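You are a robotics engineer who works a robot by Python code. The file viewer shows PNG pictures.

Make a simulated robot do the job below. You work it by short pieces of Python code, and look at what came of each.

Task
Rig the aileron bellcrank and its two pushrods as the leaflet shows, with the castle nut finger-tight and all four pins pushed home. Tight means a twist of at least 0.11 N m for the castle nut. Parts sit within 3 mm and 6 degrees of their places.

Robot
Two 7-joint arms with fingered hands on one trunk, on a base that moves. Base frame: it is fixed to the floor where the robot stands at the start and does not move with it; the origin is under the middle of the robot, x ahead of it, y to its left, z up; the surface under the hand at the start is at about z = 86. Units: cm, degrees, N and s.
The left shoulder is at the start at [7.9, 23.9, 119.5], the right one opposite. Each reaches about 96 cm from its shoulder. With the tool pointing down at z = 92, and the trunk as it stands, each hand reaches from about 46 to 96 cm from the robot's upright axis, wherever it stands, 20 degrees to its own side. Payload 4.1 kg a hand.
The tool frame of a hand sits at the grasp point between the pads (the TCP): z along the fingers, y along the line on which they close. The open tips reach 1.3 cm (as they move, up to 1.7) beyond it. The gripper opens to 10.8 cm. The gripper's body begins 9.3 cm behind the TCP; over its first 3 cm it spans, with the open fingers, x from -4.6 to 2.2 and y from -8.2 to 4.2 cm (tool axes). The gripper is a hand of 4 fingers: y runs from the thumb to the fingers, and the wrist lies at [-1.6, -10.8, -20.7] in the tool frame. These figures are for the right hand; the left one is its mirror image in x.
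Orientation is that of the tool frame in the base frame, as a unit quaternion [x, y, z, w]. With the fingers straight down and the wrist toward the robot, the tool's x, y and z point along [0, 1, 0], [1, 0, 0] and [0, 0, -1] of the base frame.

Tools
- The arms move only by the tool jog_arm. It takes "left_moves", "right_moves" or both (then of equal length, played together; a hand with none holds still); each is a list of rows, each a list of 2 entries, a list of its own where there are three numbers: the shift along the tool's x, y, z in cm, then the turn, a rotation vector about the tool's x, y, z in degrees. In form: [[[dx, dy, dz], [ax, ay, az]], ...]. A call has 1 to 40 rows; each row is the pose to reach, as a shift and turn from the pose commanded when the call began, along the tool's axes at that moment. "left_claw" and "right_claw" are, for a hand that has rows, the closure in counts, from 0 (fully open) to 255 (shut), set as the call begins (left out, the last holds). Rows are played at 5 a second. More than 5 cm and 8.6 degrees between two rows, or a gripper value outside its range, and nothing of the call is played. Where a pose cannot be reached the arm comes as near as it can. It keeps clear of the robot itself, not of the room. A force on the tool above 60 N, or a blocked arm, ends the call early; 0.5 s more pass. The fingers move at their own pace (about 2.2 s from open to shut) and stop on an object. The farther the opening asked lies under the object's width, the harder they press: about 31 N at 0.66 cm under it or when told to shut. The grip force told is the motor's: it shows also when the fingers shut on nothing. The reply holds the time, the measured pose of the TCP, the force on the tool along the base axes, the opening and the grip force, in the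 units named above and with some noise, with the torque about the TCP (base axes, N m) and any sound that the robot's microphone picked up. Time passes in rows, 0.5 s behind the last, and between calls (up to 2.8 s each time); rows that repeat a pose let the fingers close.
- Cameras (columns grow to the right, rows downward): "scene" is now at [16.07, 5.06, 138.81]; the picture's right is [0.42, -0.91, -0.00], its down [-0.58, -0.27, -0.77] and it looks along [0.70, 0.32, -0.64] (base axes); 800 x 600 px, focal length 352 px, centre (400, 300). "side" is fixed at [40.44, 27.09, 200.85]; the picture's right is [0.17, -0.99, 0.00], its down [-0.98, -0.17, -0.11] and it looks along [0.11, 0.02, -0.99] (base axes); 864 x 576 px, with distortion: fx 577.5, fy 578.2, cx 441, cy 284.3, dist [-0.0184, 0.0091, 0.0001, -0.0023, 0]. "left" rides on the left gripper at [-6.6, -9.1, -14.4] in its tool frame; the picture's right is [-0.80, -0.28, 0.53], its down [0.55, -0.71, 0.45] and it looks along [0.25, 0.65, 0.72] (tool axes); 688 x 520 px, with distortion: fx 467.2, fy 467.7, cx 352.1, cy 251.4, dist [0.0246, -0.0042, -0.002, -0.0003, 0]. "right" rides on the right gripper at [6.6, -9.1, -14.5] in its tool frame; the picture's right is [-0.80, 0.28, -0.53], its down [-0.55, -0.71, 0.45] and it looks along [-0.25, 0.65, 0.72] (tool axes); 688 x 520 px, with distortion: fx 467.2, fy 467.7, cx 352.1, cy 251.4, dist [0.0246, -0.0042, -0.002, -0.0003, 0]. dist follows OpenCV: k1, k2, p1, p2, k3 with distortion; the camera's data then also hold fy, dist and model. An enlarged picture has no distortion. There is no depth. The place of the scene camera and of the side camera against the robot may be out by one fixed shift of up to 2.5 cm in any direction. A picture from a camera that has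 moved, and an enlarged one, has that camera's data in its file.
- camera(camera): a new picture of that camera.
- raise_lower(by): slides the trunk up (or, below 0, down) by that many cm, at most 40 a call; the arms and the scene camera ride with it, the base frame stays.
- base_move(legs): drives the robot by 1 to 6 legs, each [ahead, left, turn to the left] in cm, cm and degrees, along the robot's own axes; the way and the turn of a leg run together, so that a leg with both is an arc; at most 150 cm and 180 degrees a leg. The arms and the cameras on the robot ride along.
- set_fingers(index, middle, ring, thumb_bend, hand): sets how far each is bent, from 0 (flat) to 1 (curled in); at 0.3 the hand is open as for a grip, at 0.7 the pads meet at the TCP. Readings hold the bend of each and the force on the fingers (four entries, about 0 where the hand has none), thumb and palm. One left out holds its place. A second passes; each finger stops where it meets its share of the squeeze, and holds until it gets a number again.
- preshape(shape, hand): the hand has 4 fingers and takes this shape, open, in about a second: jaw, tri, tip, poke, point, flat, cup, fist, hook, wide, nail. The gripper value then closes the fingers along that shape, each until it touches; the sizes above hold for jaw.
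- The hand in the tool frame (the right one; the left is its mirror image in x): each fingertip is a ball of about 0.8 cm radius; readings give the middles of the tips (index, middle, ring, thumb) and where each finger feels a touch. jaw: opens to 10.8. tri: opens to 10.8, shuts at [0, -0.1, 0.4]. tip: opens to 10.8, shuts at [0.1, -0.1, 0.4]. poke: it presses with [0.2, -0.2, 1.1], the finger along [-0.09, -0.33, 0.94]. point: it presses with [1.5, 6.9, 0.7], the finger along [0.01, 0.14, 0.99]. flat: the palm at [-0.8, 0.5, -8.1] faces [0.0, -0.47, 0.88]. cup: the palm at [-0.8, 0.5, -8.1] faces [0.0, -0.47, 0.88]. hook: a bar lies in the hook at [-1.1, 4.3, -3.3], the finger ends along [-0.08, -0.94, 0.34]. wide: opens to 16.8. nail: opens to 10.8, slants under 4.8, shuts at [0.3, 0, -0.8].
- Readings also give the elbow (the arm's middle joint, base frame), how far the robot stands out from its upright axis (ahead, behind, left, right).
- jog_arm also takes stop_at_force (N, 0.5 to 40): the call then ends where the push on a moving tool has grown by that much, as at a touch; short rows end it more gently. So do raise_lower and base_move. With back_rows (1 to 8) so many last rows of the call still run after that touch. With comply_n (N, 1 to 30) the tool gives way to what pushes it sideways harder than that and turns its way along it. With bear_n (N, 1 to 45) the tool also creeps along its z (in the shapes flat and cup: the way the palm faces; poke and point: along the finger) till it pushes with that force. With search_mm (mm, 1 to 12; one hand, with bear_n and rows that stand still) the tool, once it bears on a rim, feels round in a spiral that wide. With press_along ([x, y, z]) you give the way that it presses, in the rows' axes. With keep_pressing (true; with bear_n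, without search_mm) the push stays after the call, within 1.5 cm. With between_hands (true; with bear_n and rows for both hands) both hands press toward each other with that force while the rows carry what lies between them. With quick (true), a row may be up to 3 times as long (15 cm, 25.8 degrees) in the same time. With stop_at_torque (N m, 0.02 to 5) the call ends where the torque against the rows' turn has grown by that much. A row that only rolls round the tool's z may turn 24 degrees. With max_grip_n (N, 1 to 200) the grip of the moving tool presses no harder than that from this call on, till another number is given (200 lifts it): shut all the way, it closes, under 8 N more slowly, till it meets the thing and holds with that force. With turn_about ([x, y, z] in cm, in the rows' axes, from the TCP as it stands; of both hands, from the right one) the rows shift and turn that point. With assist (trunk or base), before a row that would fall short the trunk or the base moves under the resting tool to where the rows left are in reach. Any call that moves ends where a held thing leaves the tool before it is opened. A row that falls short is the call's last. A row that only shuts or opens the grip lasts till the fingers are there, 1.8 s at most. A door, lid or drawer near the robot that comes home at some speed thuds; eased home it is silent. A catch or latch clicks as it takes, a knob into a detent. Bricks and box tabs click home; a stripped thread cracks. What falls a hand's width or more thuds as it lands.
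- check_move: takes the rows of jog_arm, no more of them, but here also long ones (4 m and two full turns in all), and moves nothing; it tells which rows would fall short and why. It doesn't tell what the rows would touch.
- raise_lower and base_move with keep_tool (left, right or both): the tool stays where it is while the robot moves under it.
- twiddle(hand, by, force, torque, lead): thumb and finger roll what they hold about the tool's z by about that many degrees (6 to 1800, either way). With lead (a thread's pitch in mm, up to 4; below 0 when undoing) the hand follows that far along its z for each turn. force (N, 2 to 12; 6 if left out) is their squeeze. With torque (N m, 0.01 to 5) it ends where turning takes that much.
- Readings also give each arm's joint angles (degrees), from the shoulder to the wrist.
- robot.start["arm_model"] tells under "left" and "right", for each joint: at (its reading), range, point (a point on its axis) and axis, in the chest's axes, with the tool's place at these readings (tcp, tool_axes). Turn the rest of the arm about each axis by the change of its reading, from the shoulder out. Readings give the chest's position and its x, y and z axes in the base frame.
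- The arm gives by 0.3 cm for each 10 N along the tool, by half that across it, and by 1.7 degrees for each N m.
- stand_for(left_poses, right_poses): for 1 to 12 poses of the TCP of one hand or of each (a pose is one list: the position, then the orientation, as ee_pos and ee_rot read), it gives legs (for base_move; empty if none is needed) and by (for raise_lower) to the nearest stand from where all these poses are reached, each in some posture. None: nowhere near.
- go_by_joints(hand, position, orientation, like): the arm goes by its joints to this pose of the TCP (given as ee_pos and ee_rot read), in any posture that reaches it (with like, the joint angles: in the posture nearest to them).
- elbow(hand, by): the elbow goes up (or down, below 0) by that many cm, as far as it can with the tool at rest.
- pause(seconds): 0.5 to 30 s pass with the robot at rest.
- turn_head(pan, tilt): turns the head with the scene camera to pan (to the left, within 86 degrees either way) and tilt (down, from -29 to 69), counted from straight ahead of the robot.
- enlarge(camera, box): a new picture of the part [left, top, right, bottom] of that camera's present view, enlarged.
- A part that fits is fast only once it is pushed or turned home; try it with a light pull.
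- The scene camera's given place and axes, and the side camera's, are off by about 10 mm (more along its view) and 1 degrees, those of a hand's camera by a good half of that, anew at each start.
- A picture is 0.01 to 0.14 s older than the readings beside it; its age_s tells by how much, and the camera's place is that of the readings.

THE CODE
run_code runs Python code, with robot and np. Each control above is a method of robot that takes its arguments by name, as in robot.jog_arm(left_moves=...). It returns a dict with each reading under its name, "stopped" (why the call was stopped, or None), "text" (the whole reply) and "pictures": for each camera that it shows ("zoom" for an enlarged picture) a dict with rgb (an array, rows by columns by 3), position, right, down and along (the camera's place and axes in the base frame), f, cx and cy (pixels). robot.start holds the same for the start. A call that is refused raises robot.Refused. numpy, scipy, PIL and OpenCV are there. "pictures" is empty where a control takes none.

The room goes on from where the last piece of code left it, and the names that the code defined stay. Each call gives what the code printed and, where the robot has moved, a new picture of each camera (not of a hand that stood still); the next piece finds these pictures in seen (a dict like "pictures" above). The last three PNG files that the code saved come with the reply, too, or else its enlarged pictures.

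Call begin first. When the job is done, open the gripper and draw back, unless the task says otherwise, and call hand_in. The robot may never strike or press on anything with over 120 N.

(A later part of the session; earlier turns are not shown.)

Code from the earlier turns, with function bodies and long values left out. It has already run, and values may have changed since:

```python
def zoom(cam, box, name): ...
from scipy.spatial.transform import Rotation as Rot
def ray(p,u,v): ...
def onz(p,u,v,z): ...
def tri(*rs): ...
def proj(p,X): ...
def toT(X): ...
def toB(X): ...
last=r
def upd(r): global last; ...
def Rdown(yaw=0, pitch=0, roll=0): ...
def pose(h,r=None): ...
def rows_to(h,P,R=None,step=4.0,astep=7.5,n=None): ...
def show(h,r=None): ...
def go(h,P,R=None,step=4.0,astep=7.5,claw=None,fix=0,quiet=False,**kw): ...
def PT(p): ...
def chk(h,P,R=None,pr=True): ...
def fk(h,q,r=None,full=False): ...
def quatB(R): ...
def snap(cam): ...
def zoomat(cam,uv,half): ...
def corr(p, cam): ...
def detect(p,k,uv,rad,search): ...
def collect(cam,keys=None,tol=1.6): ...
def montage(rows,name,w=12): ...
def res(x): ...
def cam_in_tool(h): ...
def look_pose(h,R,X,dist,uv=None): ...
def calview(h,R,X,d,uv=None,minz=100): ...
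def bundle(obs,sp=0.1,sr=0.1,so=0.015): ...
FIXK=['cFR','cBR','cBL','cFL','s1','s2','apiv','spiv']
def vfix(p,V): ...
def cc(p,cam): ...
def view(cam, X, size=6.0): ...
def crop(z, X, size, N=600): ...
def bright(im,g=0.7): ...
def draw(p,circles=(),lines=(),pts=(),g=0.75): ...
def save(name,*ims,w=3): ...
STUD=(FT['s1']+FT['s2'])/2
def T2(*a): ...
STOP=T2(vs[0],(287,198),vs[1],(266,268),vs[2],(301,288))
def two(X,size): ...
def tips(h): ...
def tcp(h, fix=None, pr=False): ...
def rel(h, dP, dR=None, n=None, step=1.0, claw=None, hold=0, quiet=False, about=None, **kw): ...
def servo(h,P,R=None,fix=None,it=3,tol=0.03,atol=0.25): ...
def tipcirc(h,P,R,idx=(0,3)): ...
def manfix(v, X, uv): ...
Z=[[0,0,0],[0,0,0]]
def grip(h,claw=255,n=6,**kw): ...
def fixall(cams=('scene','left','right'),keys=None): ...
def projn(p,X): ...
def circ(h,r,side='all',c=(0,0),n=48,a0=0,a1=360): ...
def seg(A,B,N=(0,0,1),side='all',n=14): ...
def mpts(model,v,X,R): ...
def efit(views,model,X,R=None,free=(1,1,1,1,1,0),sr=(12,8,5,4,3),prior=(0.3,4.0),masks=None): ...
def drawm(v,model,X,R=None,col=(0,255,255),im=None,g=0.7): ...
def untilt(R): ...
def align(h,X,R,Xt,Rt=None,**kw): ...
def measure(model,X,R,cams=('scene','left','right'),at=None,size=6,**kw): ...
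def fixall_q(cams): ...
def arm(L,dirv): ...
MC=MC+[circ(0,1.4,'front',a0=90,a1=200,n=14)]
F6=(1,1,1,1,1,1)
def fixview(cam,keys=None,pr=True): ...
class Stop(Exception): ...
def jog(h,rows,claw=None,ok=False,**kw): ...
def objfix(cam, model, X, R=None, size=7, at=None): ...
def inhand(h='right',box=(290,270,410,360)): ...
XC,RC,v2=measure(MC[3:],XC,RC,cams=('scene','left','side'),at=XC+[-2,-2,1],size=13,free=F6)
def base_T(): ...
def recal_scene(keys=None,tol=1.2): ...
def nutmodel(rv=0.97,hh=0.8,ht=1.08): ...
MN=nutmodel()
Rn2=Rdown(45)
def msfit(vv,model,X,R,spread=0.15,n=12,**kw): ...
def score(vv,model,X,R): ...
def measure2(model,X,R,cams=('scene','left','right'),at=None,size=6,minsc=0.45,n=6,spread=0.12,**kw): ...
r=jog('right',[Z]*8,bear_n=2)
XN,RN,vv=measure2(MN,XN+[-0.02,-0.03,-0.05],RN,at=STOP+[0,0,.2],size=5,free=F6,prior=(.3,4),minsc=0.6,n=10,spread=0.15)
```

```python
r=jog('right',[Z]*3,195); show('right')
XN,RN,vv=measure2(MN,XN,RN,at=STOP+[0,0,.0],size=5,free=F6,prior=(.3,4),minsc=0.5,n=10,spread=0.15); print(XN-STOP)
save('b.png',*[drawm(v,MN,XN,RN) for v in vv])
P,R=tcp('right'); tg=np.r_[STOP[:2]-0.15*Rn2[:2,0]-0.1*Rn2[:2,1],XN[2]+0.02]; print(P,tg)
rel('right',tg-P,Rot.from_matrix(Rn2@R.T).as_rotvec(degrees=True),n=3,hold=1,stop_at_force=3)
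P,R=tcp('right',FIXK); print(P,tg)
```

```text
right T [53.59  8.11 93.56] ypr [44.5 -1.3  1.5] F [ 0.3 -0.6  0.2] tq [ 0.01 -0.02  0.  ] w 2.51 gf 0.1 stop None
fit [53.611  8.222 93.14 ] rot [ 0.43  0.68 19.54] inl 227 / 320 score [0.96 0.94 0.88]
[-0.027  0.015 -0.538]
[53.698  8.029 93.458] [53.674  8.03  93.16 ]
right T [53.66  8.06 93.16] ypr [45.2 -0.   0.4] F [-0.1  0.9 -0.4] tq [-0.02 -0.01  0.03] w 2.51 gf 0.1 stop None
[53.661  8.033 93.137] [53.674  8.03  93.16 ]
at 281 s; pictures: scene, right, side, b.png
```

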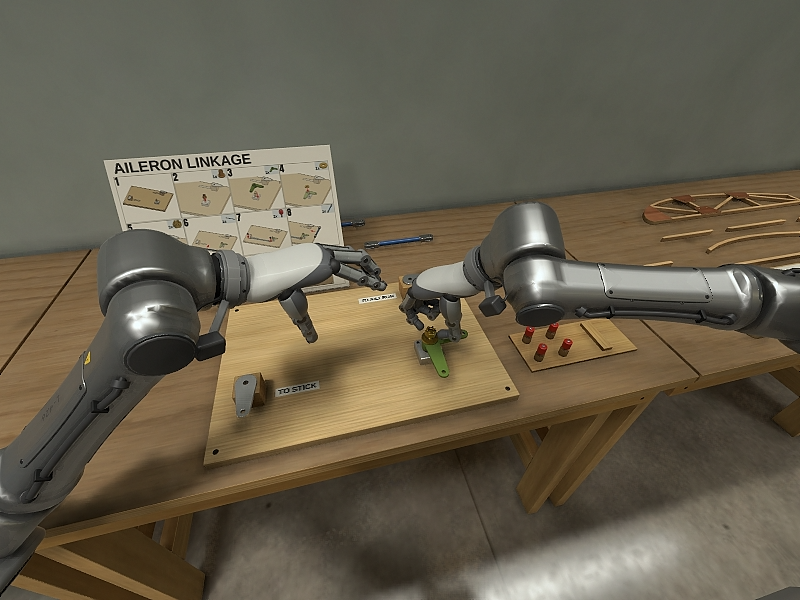

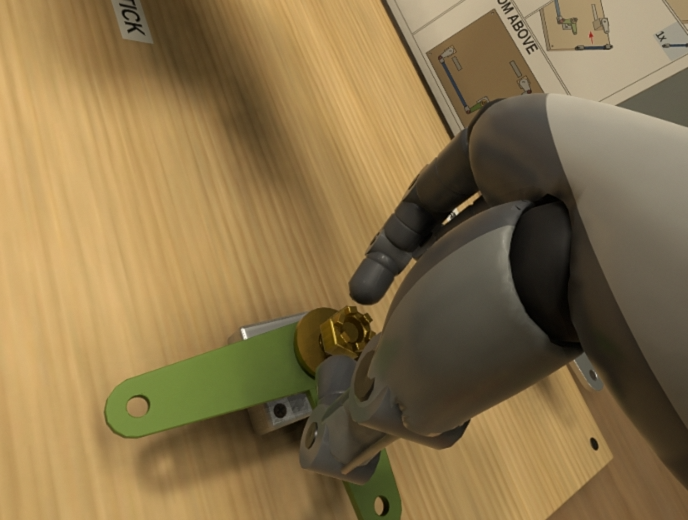

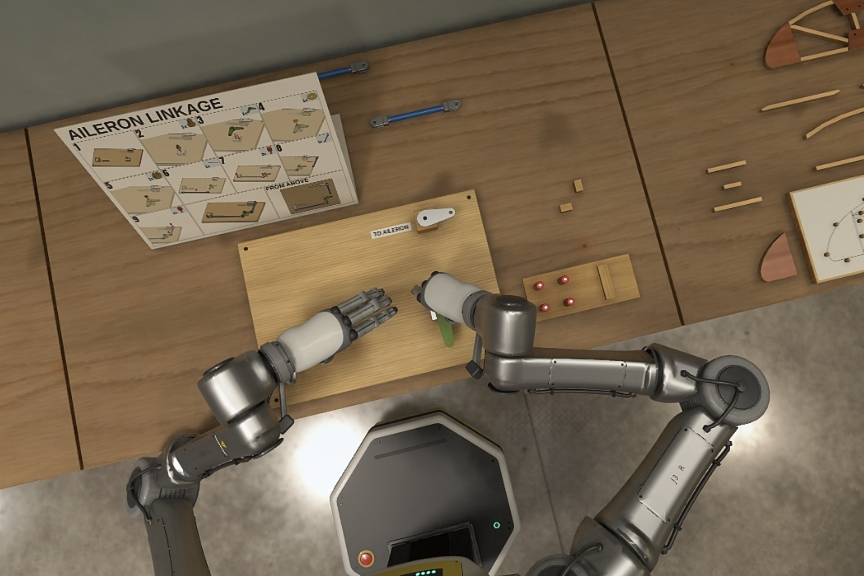

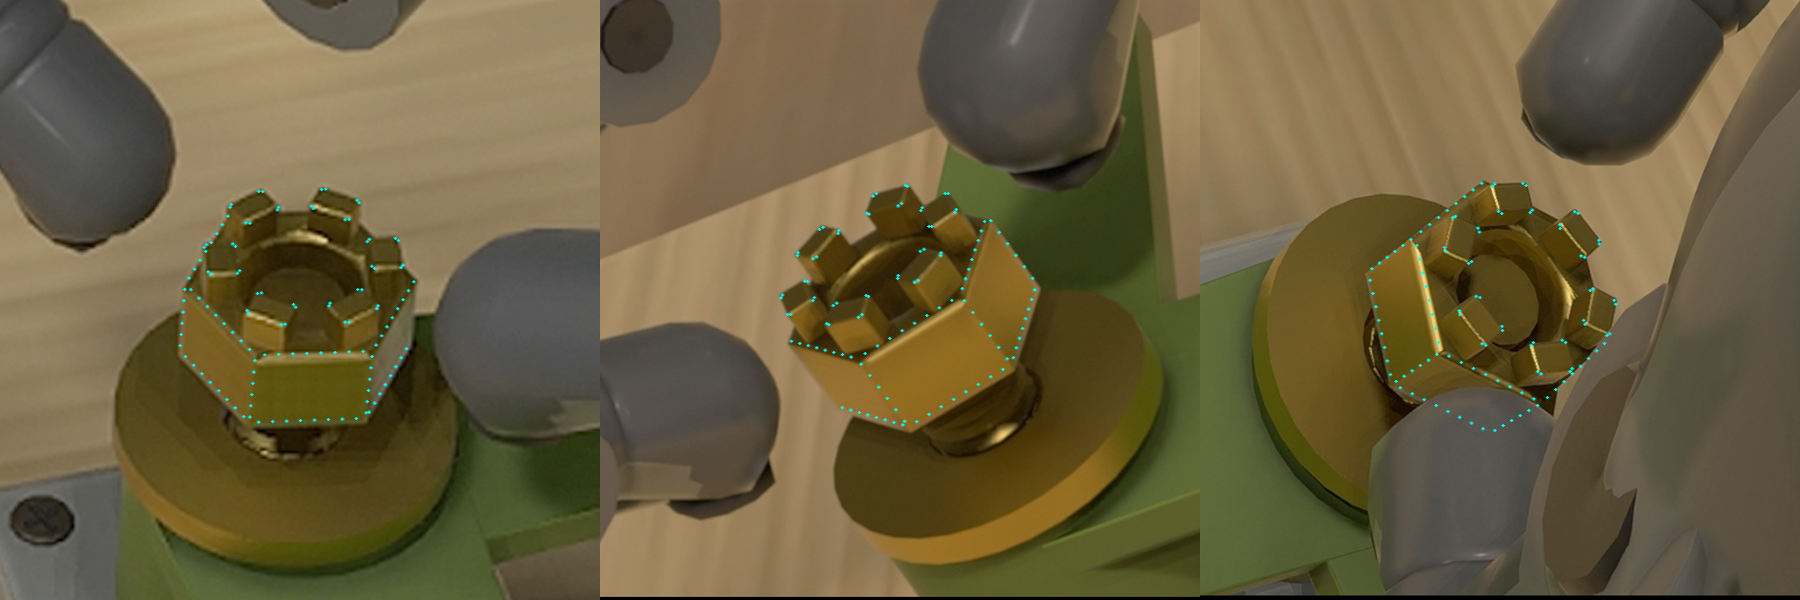

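```python
def nutfit(z0,cams=('scene','left','right')):
    fixall_q(cams); vv=[view(c,np.r_[STOP[:2],z0+0.5],5) for c in cams]
    best=None
    for dz in np.arange(-0.3,0.31,0.04):
        for a in range(0,60,4):
            X=np.r_[STOP[:2],z0+dz]; R=Rot.from_euler('z',a,degrees=True).as_matrix(); s=sum(score(vv,MN,X,R))
            if best is None or s>best[0]: best=(s,X,R)
    X,R=msfit(vv,MN,best[1],best[2],n=3,spread=0.04,free=F6,prior=(.2,3),sr=(6,4,3)); print('nut',X-STOP,'z',X[2])
    return X,R,vv
def tw(**kw):
    r=upd(robot.twiddle(hand='right',**kw)); 
    print({k:v for k,v in r.items() if k not in last0 and k!='pictures'}); show('right'); return r
last0=set(robot.start.keys())|{'left_mean force','right_mean force'}
r=tw(by=360,force=6,lead=1.5,torque=0.1); print(r['text'][:400])
XN,RN,vv=nutfit(93.0)
save('b.png',*[drawm(v,MN,XN,RN) for v in vv])
```

```text
{'fingers rolled': 64.0, 'strokes': 2}
right T [54.13  7.44 94.25] ypr [-34.9  -0.4   8.3] F [ 3.8 -3.  -0.2] tq [ 0.01  0.06 -0.01] w 0.12 gf 6.5 stop the grip shut on nothing
time: 317.7
left_ee_pos: [39.58, 41.01, 102.33]
left_ee_rot: [0.901, 0.359, 0.092, 0.225]
left_ft_force: [-0.4, -1.0, 0.4]
left_mean force: [0.09, -0.16, -0.15]
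left_wrist_torque: [-0.01, -0.02, 0.01]
left_grip_width: 10.55
left_grasp_force: 0.1
left_shape: jaw
left_bend: [0.32, 0.3, 0.3, 0.31]
left_finger forces: [0.1, 0.0, 0.0, 0.1, 0.0, 0.0]
left_fingertips: [[-0.77, 5.73, 0.55], [1.1, 6.23, 0.
fit [53.642  8.211 93.035] rot [ 0.15 -0.55 54.7 ] inl 163 / 198 score [0.21 0.82 0.73]
nut [ 0.003  0.004 -0.643] z 93.03497229801971
at 318 s; pictures: scene, right, side, b.png
```

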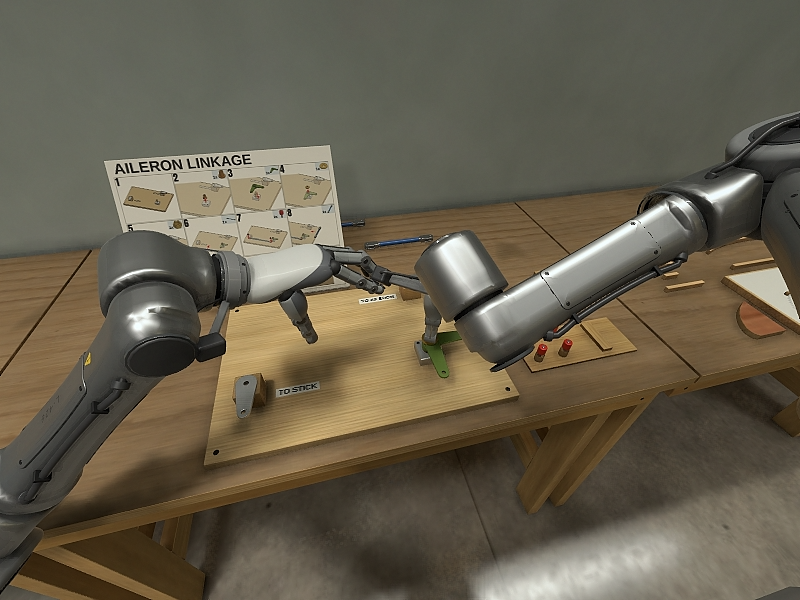

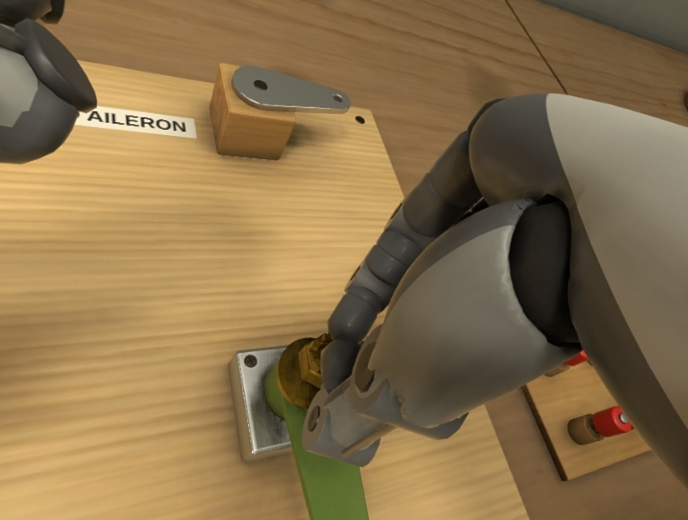

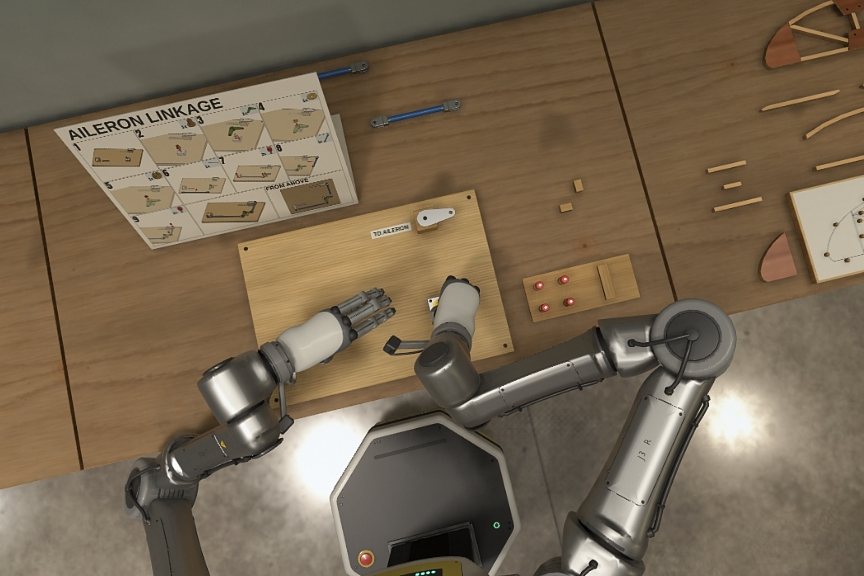

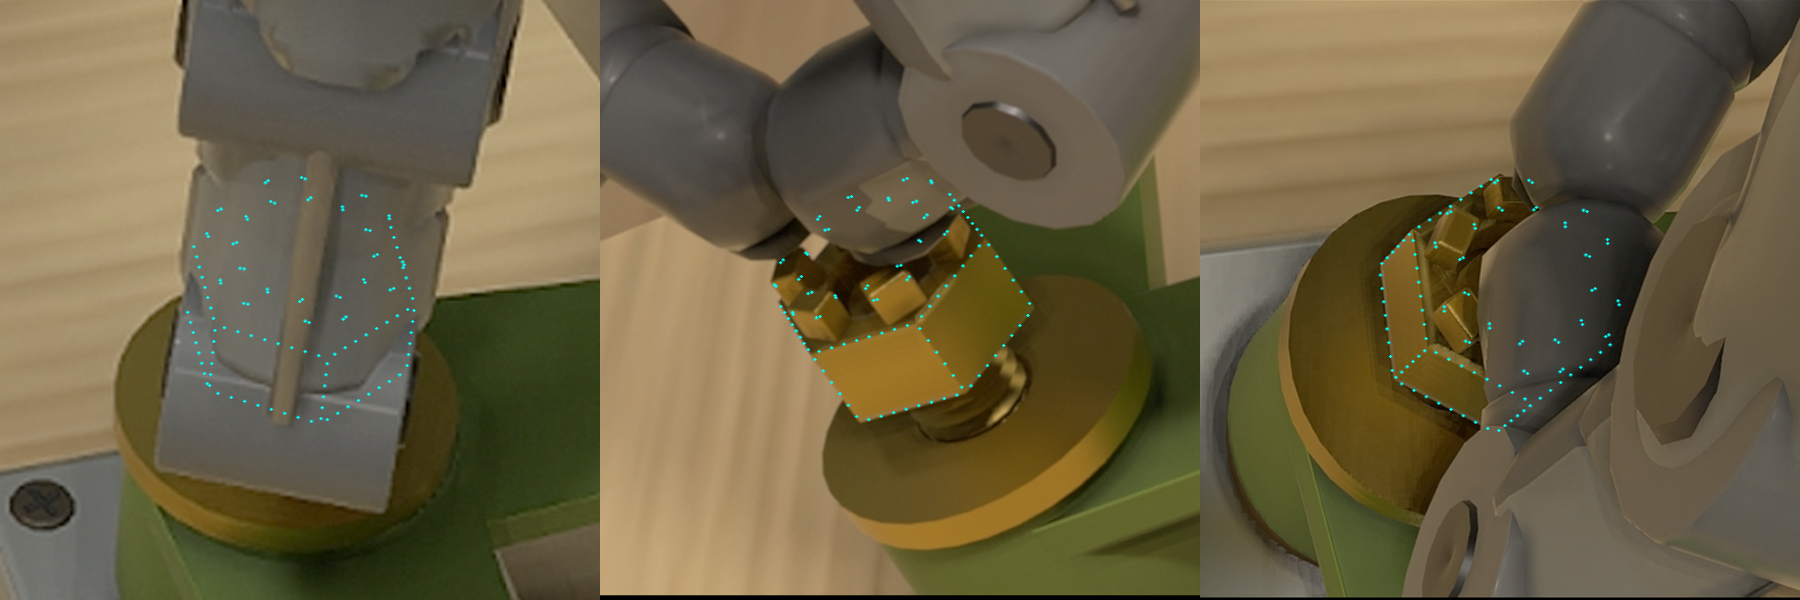

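```python
print(last['right_joint angles'],last['left_finger forces'])
r=rel('right',[0.3,-0.3,2.5],step=0.5,hold=1)
go('left',[51,33,106],Rdown(-70,-25),step=2)
go('right',[53.6,8.0,98],Rdown(45),claw=190)
print(last['right_joint angles'],last['right_elbow'])
XN,RN,vv=nutfit(93.0)
XC,RC,v2=measure2(MC[3:],XC,RC,cams=('scene','left','right'),at=XC+[-2,-2,1],size=13,free=F6,n=2); print(XC-STUD)
save('b.png',*[drawm(v,MN,XN,RN) for v in vv]); save('a.png',*[drawm(v,MC[3:],XC,RC) for v in v2])
for yaw in (15,75,105,135,150):
    print(yaw,chk('right',[53.6,8.2,92.6],Rdown(yaw),False)['text'][:130].replace('\n',' '))
```

```text
[80.8, 61.5, -97.0, 141.6, 41.5, -92.8, 141.5] [0.1, 0.0, 0.0, 0.1, 0.0, 0.0]
right T [54.52  7.14 96.68] ypr [-34.9  -0.4   8.3] F [ 0.1  0.4 -0.3] tq [ 0.01 -0.    0.02] w 0.11 gf 5.9 stop None
left T [ 51.08  33.11 106.13] ypr [-70.  -25.    0.1] F [ 0.5 -0.   0.4] tq [0.   0.01 0.02] w 10.55 gf 0.1 stop None
right T [53.62  8.09 97.89] ypr [44.9 -0.3 -0.2] F [0.1 0.7 0.3] tq [-0.02  0.02  0.  ] w 2.72 gf 0.1 stop None
[92.4, 78.5, -106.4, 137.1, 51.1, -34.1, 53.5] [39.49, -14.03, 131.01]
fix left ['cFR'] of 1 [-0.011  0.003 -0.006] [ 0.005  0.004 -0.007] chi 0.0
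fix right ['cBR'] of 1 [ 0.009  0.101 -0.023] [0.037 0.007 0.044] chi 1.9
fit [53.62   8.234 93.105] rot [ 0.25 -0.15 54.  ] inl 253 / 333 score [0.96 0.97 0.88]
nut [-0.019  0.027 -0.573] z 93.10529076617182
fit [53.653  8.194 90.051] rot [ 0.44 -0.95  0.31] inl 461 / 524 score [0.97 0.98 0.71]
[ 0.02  -0.018  0.441]
15 every row is in reach right fingertips at the last pose, as now bent (base frame): [[47.5, 30.2, 93.4], [46.1, 27.8, 97.8], [46.9,
75 every row is in reach right fingertips at the last pose, as now bent (base frame): [[45.4, 30.9, 93.4], [46.8, 28.5, 97.8], [48.7,
105 every row is in reach right fingertips at the last pose, as now bent (base frame): [[44.4, 30.4, 93.4], [46.8, 29.0, 97.8], [48.5,
135 every row is in reach right fingertips at the last pose, as now bent (base frame): [[43.8, 29.4, 93.4], [46.6, 29.4, 97.8], [47.6,
150 every row is in reach right fingertips at the last pose, as now bent (base frame): [[43.7, 28.9, 93.4], [46.4, 29.6, 97.8], [47.0,
at 324 s; pictures: scene, right, left, side, b.png, a.png
```

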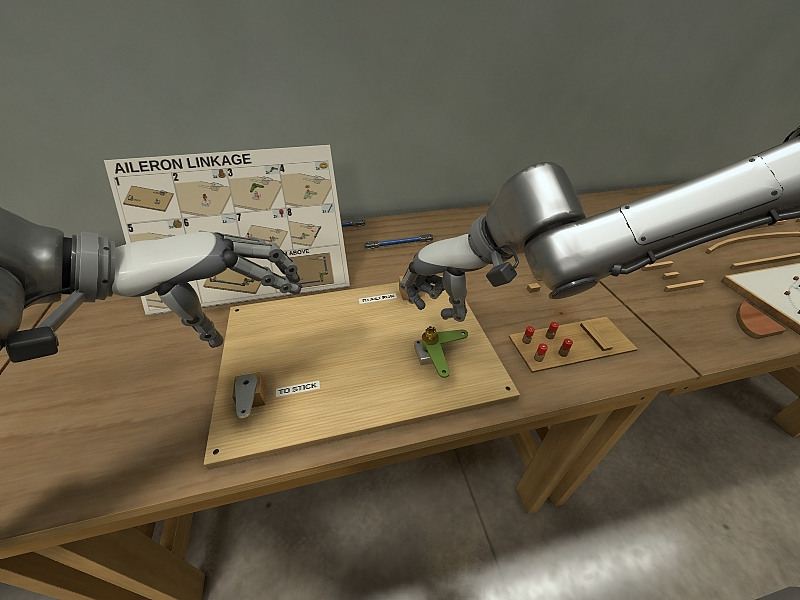

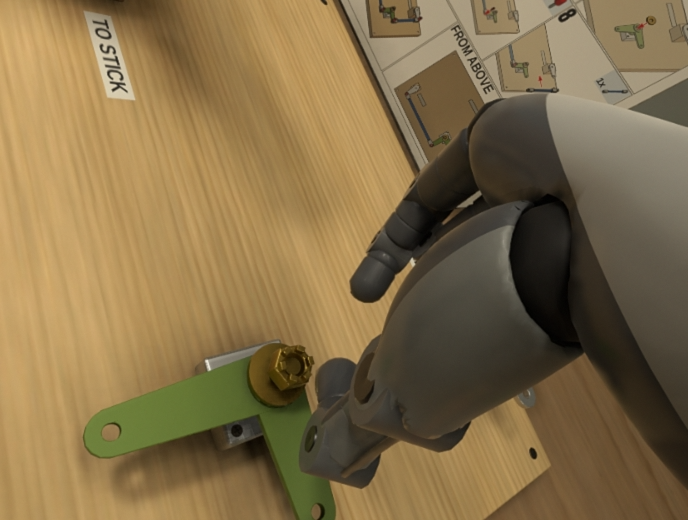

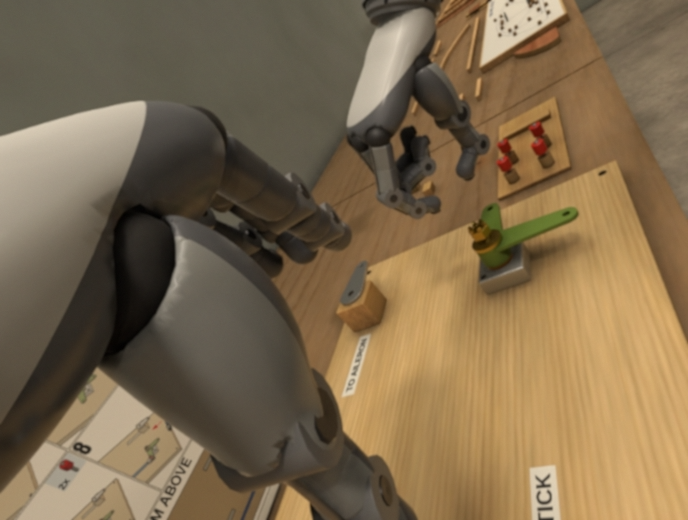

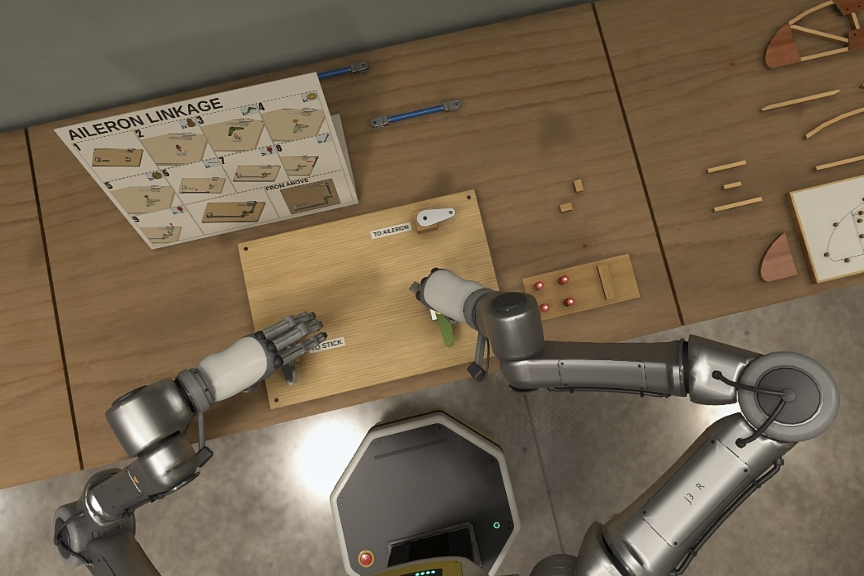

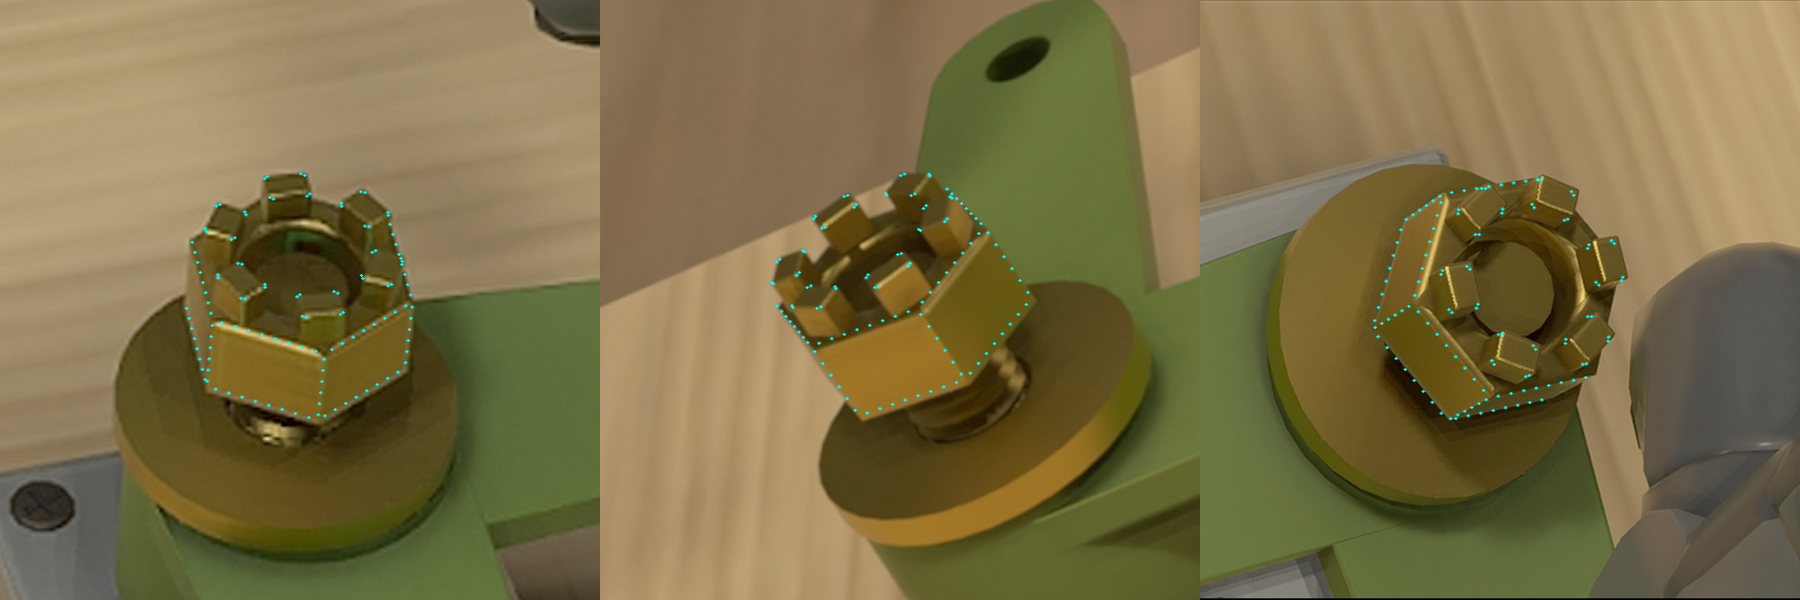

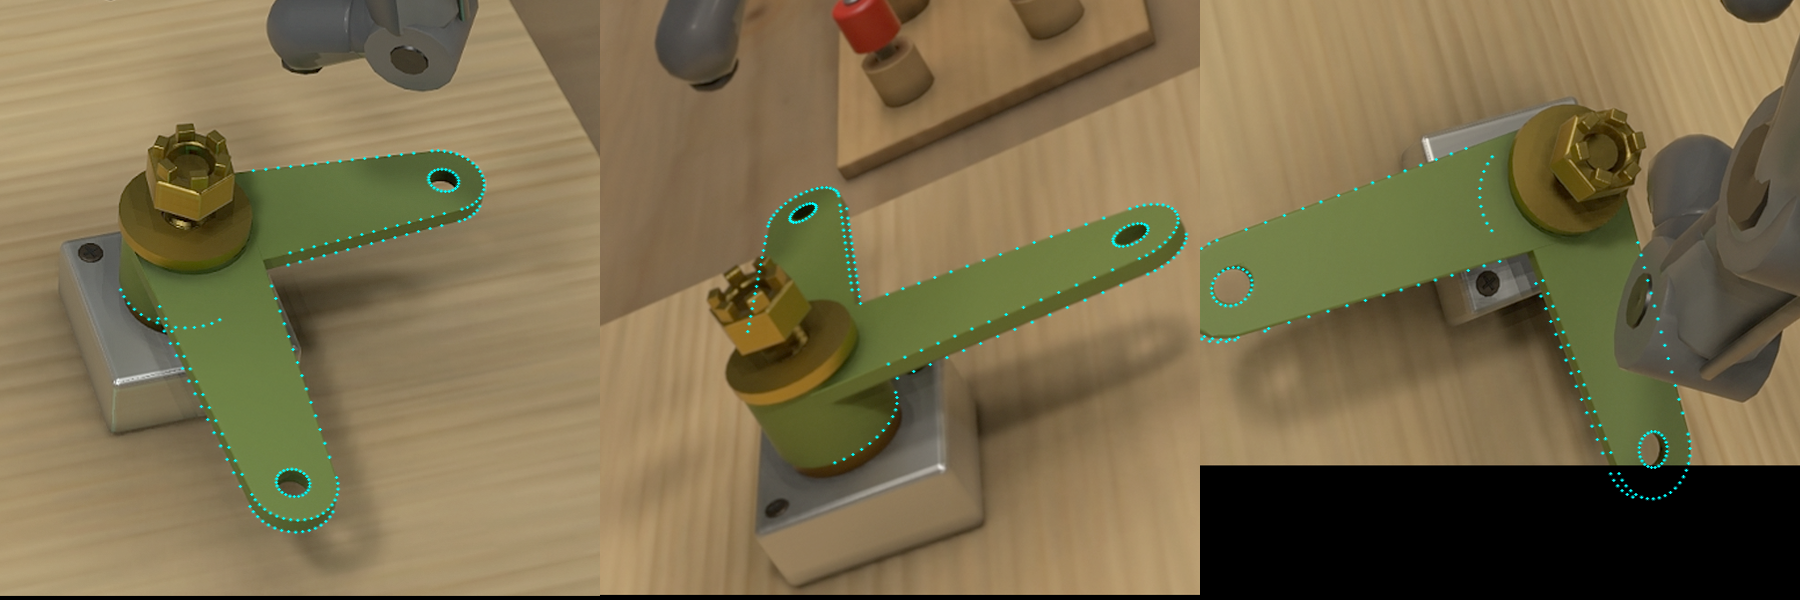

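```python
go('left',[51,52,107],Rdown(-70,-25),step=3)
go('right',[54,12,102],Rdown(60))
r=upd(robot.base_move(legs=[[0,-19,0]])); print(r['stopped'],base_T())
r=upd(robot.elbow(hand='right',by=-10)); print(r['stopped'],r['right_elbow'],r['right_joint angles'])
r=upd(robot.turn_head(pan=3,tilt=47))
show('left');show('right')
recal_scene()
for yaw in (24,84,144):
    print(yaw,chk('right',[53.6,8.2,92.6],Rdown(yaw),False)['text'][:130].replace('\n',' '))
go('right',[53.6,8.1,98],Rdown(84)); print(last['right_joint angles'],last['right_elbow'])
go('right',[53.6,8.1,98],Rdown(144)); print(last['right_joint angles'],last['right_elbow'])
fixall(); save('a.png',view('scene',STOP,14),view('left',STOP,14),view('right',STOP,14))
```

```text
left T [ 50.9   52.04 106.92] ypr [-70.  -25.    0.1] F [-0.   1.  -0.1] tq [-0.   -0.03 -0.01] w 10.55 gf 0.1 stop None
right T [ 53.89  11.8  101.94] ypr [60.   0.   0.5] F [ 0.3 -0.3 -0.2] tq [-0.   -0.01  0.  ] w 2.72 gf 0.0 stop None
None (array([0.179, 6.508]), np.float64(0.21036857737605885))
None [48.61, -29.94, 126.79] [78.2, 74.1, -75.8, 133.8, 79.1, -45.8, 22.6]
left T [ 50.92  33.03 106.75] ypr [-70.  -25.    0.1] F [-0.2 -0.  -0.5] tq [-0.01  0.   -0.03] w 10.55 gf 0.1 stop None
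right T [ 54.02  -7.13 102.08] ypr [60.   0.4  0.2] F [-0.1 -0.3 -0.4] tq [0.01 0.03 0.01] w 2.72 gf 0.1 stop None
recal ['cFR', 'cBR', 'cBL', 'cFL', 's2', 'apiv', 'spiv'] [-0.41 -0.2   0.33] [-0.02  0.01  0.02] 0.01272791607701862
24 every row is in reach right fingertips at the last pose, as now bent (base frame): [[47.3, 30.5, 93.3], [46.3, 27.9, 97.7], [47.3,
84 every row is in reach right fingertips at the last pose, as now bent (base frame): [[45.1, 30.9, 93.3], [46.9, 28.7, 97.7], [48.7,
144 every row is in reach right fingertips at the last pose, as now bent (base frame): [[43.7, 29.2, 93.3], [46.5, 29.6, 97.7], [47.3,
right T [53.72  8.25 98.16] ypr [84.   0.2  0.1] F [0.7 0.4 0.1] tq [ 0.01 -0.    0.  ] w 2.72 gf 0.1 stop None
[81.4, 50.1, -77.5, 121.8, 84.9, -46.4, 5.8] [53.62, -15.4, 122.84]
right T [53.62  7.86 97.87] ypr [144.   -0.2  -0.5] F [0.8 0.4 0.2] tq [0.03 0.05 0.02] w 2.72 gf 0.0 stop None
[81.2, 36.7, -66.6, 96.9, 122.6, -80.3, -70.1] [53.69, -6.81, 119.94]
fix scene ['cFR', 'cBR', 'cBL', 'cFL', 's2', 'spiv'] of 6 [ 0.002  0.006 -0.009] [-0.002  0.01   0.022] chi 3.6
fix left ['cFR', 's1'] of 2 [-0.028 -0.002 -0.015] [-0.01   0.026  0.002] chi 0.3
fix right ['s1'] of 1 [0.088 0.112 0.052] [ 0.044 -0.026 -0.018] chi 3.3
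at 336 s; pictures: scene, right, left, side, a.png
```

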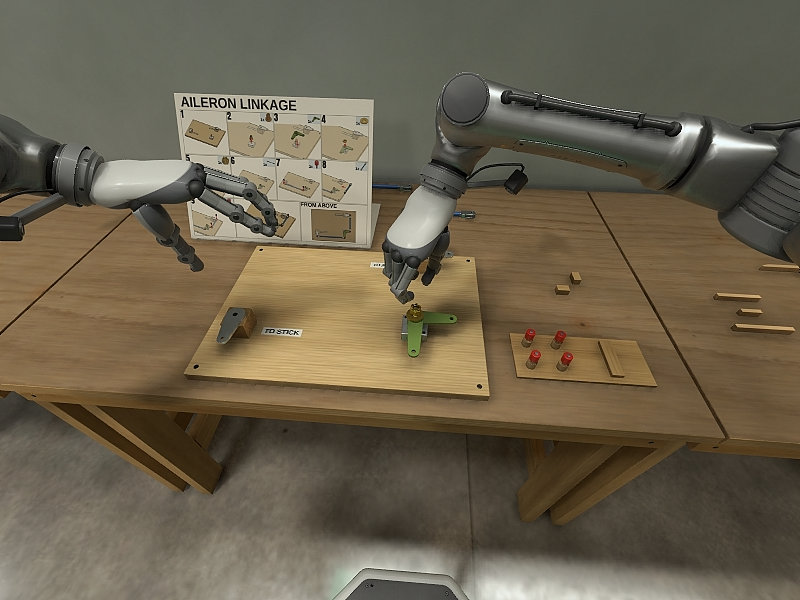

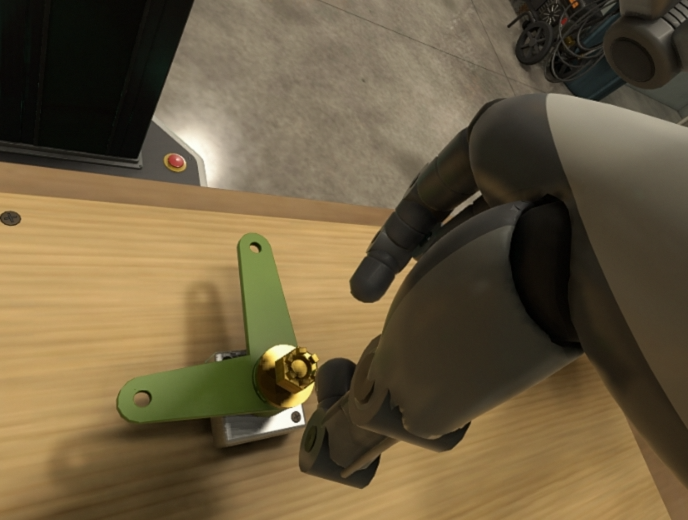

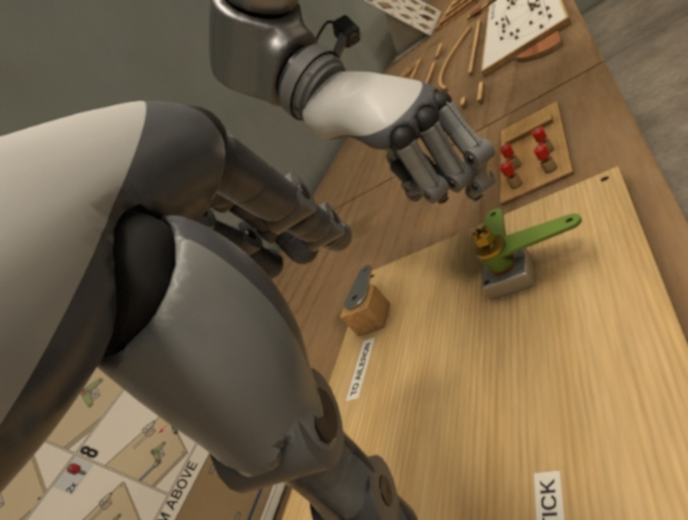

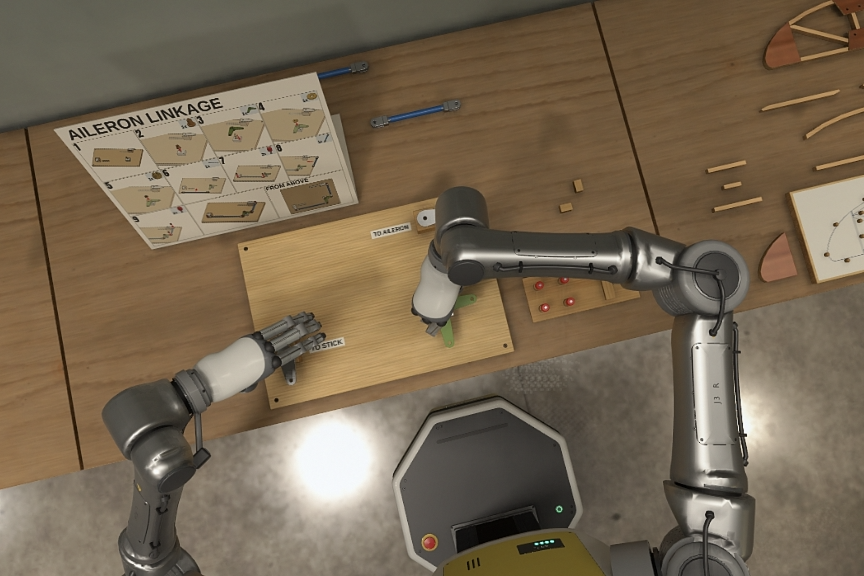

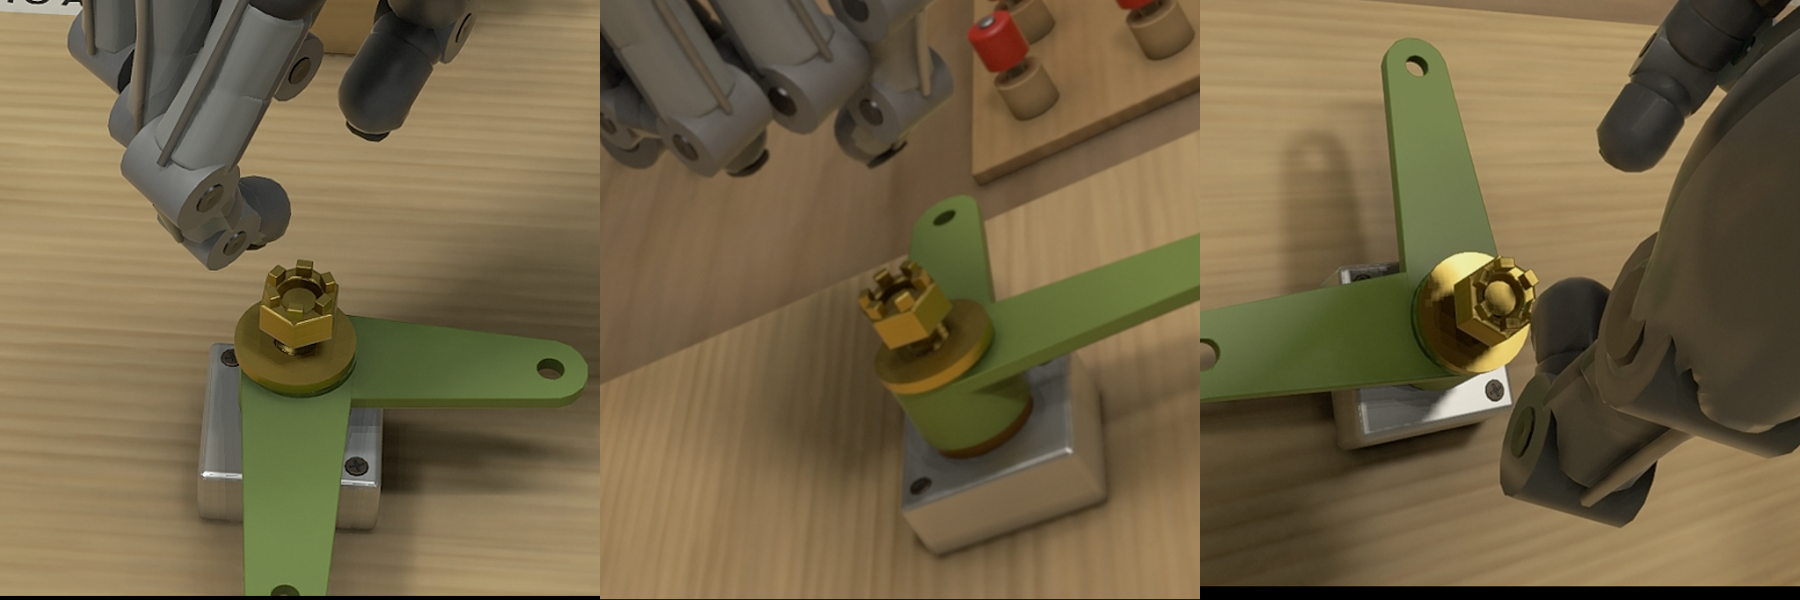

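```python
PC=np.array([0.15,0.1,0])
def centre_nut(yaw,z,opened=True):
    R1=Rdown(yaw); tg=np.r_[STOP[:2],z]-R1@PC
    P,R=tcp('right',FIXK); P=0.75*P+0.25*pose('right')[0]
    d=tg-P; a=Rot.from_matrix(R1@R.T).as_rotvec(degrees=True)
    if np.linalg.norm(d)>0.06 or np.linalg.norm(a)>0.8:
        if np.linalg.norm(d)<0.2: d=d*0.6
        r=rel('right',d,a,step=0.4,hold=1,stop_at_force=4,quiet=True)
        if r['stopped']: raise Stop('touch while centring')
    return d
def turn(deg,dz=0,per=6,claw=None,hold=0,**kw):
    n=int(np.ceil(abs(deg)/per)); rows=[[[0,0,dz*k/n],[0,0,deg*k/n]] for k in range(1,n+1)]; rows+=[rows[-1]]*hold
    return jog('right',rows,claw,turn_about=PC.tolist(),**kw)
print(centre_nut(144,95.2)); print(centre_nut(144,93.05)); print(centre_nut(144,93.05))
r=grip('right',255,4,max_grip_n=6)
r=turn(120,0.05,stop_at_torque=0.12,hold=3); show('right'); print(r['right_finger forces'],r['right_joint angles'])
r=jog('right',[Z]*2,188)
XN,RN,vv=nutfit(93.05)
save('b.png',*[drawm(v,MN,XN,RN) for v in vv])
```

```text
fix right ['s1'] of 1 [0.088 0.112 0.052] [ 0.044 -0.026 -0.018] chi 3.3
[ 0.175  0.354 -2.757]
fix right [] of 0 [0. 0. 0.] [0. 0. 0.] chi 0.0
[ 0.076  0.025 -1.949]
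fix right [] of 0 [0. 0. 0.] [0. 0. 0.] chi 0.0
[-0.011  0.005  0.104]
right T [53.73  8.28 93.03] ypr [144.2  -0.1   0.1] F [-0.4  0.1  0.1] tq [ 0.    0.01 -0.01] w 1.32 gf 6.2 stop None
   tips [[0.15, 1.53, -0.74], [0.16, -1.47, -0.86]] [5.2, 0.1, 0.0, 0.0, 4.4, 0.0]
right T [53.59  8.03 93.29] ypr [23.7 -0.1 -0.1] F [-0.  -0.8  1.9] tq [ 0.02 -0.01  0.01] w 1.33 gf 5.9 stop None
[5.1, 0.0, 0.0, 0.0, 6.0, 0.0] [65.8, 39.0, -75.9, 129.9, 34.5, -83.9, 80.7]
fix left ['cFR'] of 1 [-0.022 -0.002  0.001] [-0.001  0.009 -0.014] chi 0.1
fix right [] of 0 [0. 0. 0.] [0. 0. 0.] chi 0.0
fit [53.632  8.232 93.058] rot [0.44 0.21 0.26] inl 211 / 265 score [0.75 0.98 0.58]
nut [-0.007  0.025 -0.62 ] z 93.05846370038199
at 349 s; pictures: scene, right, side, b.png
```

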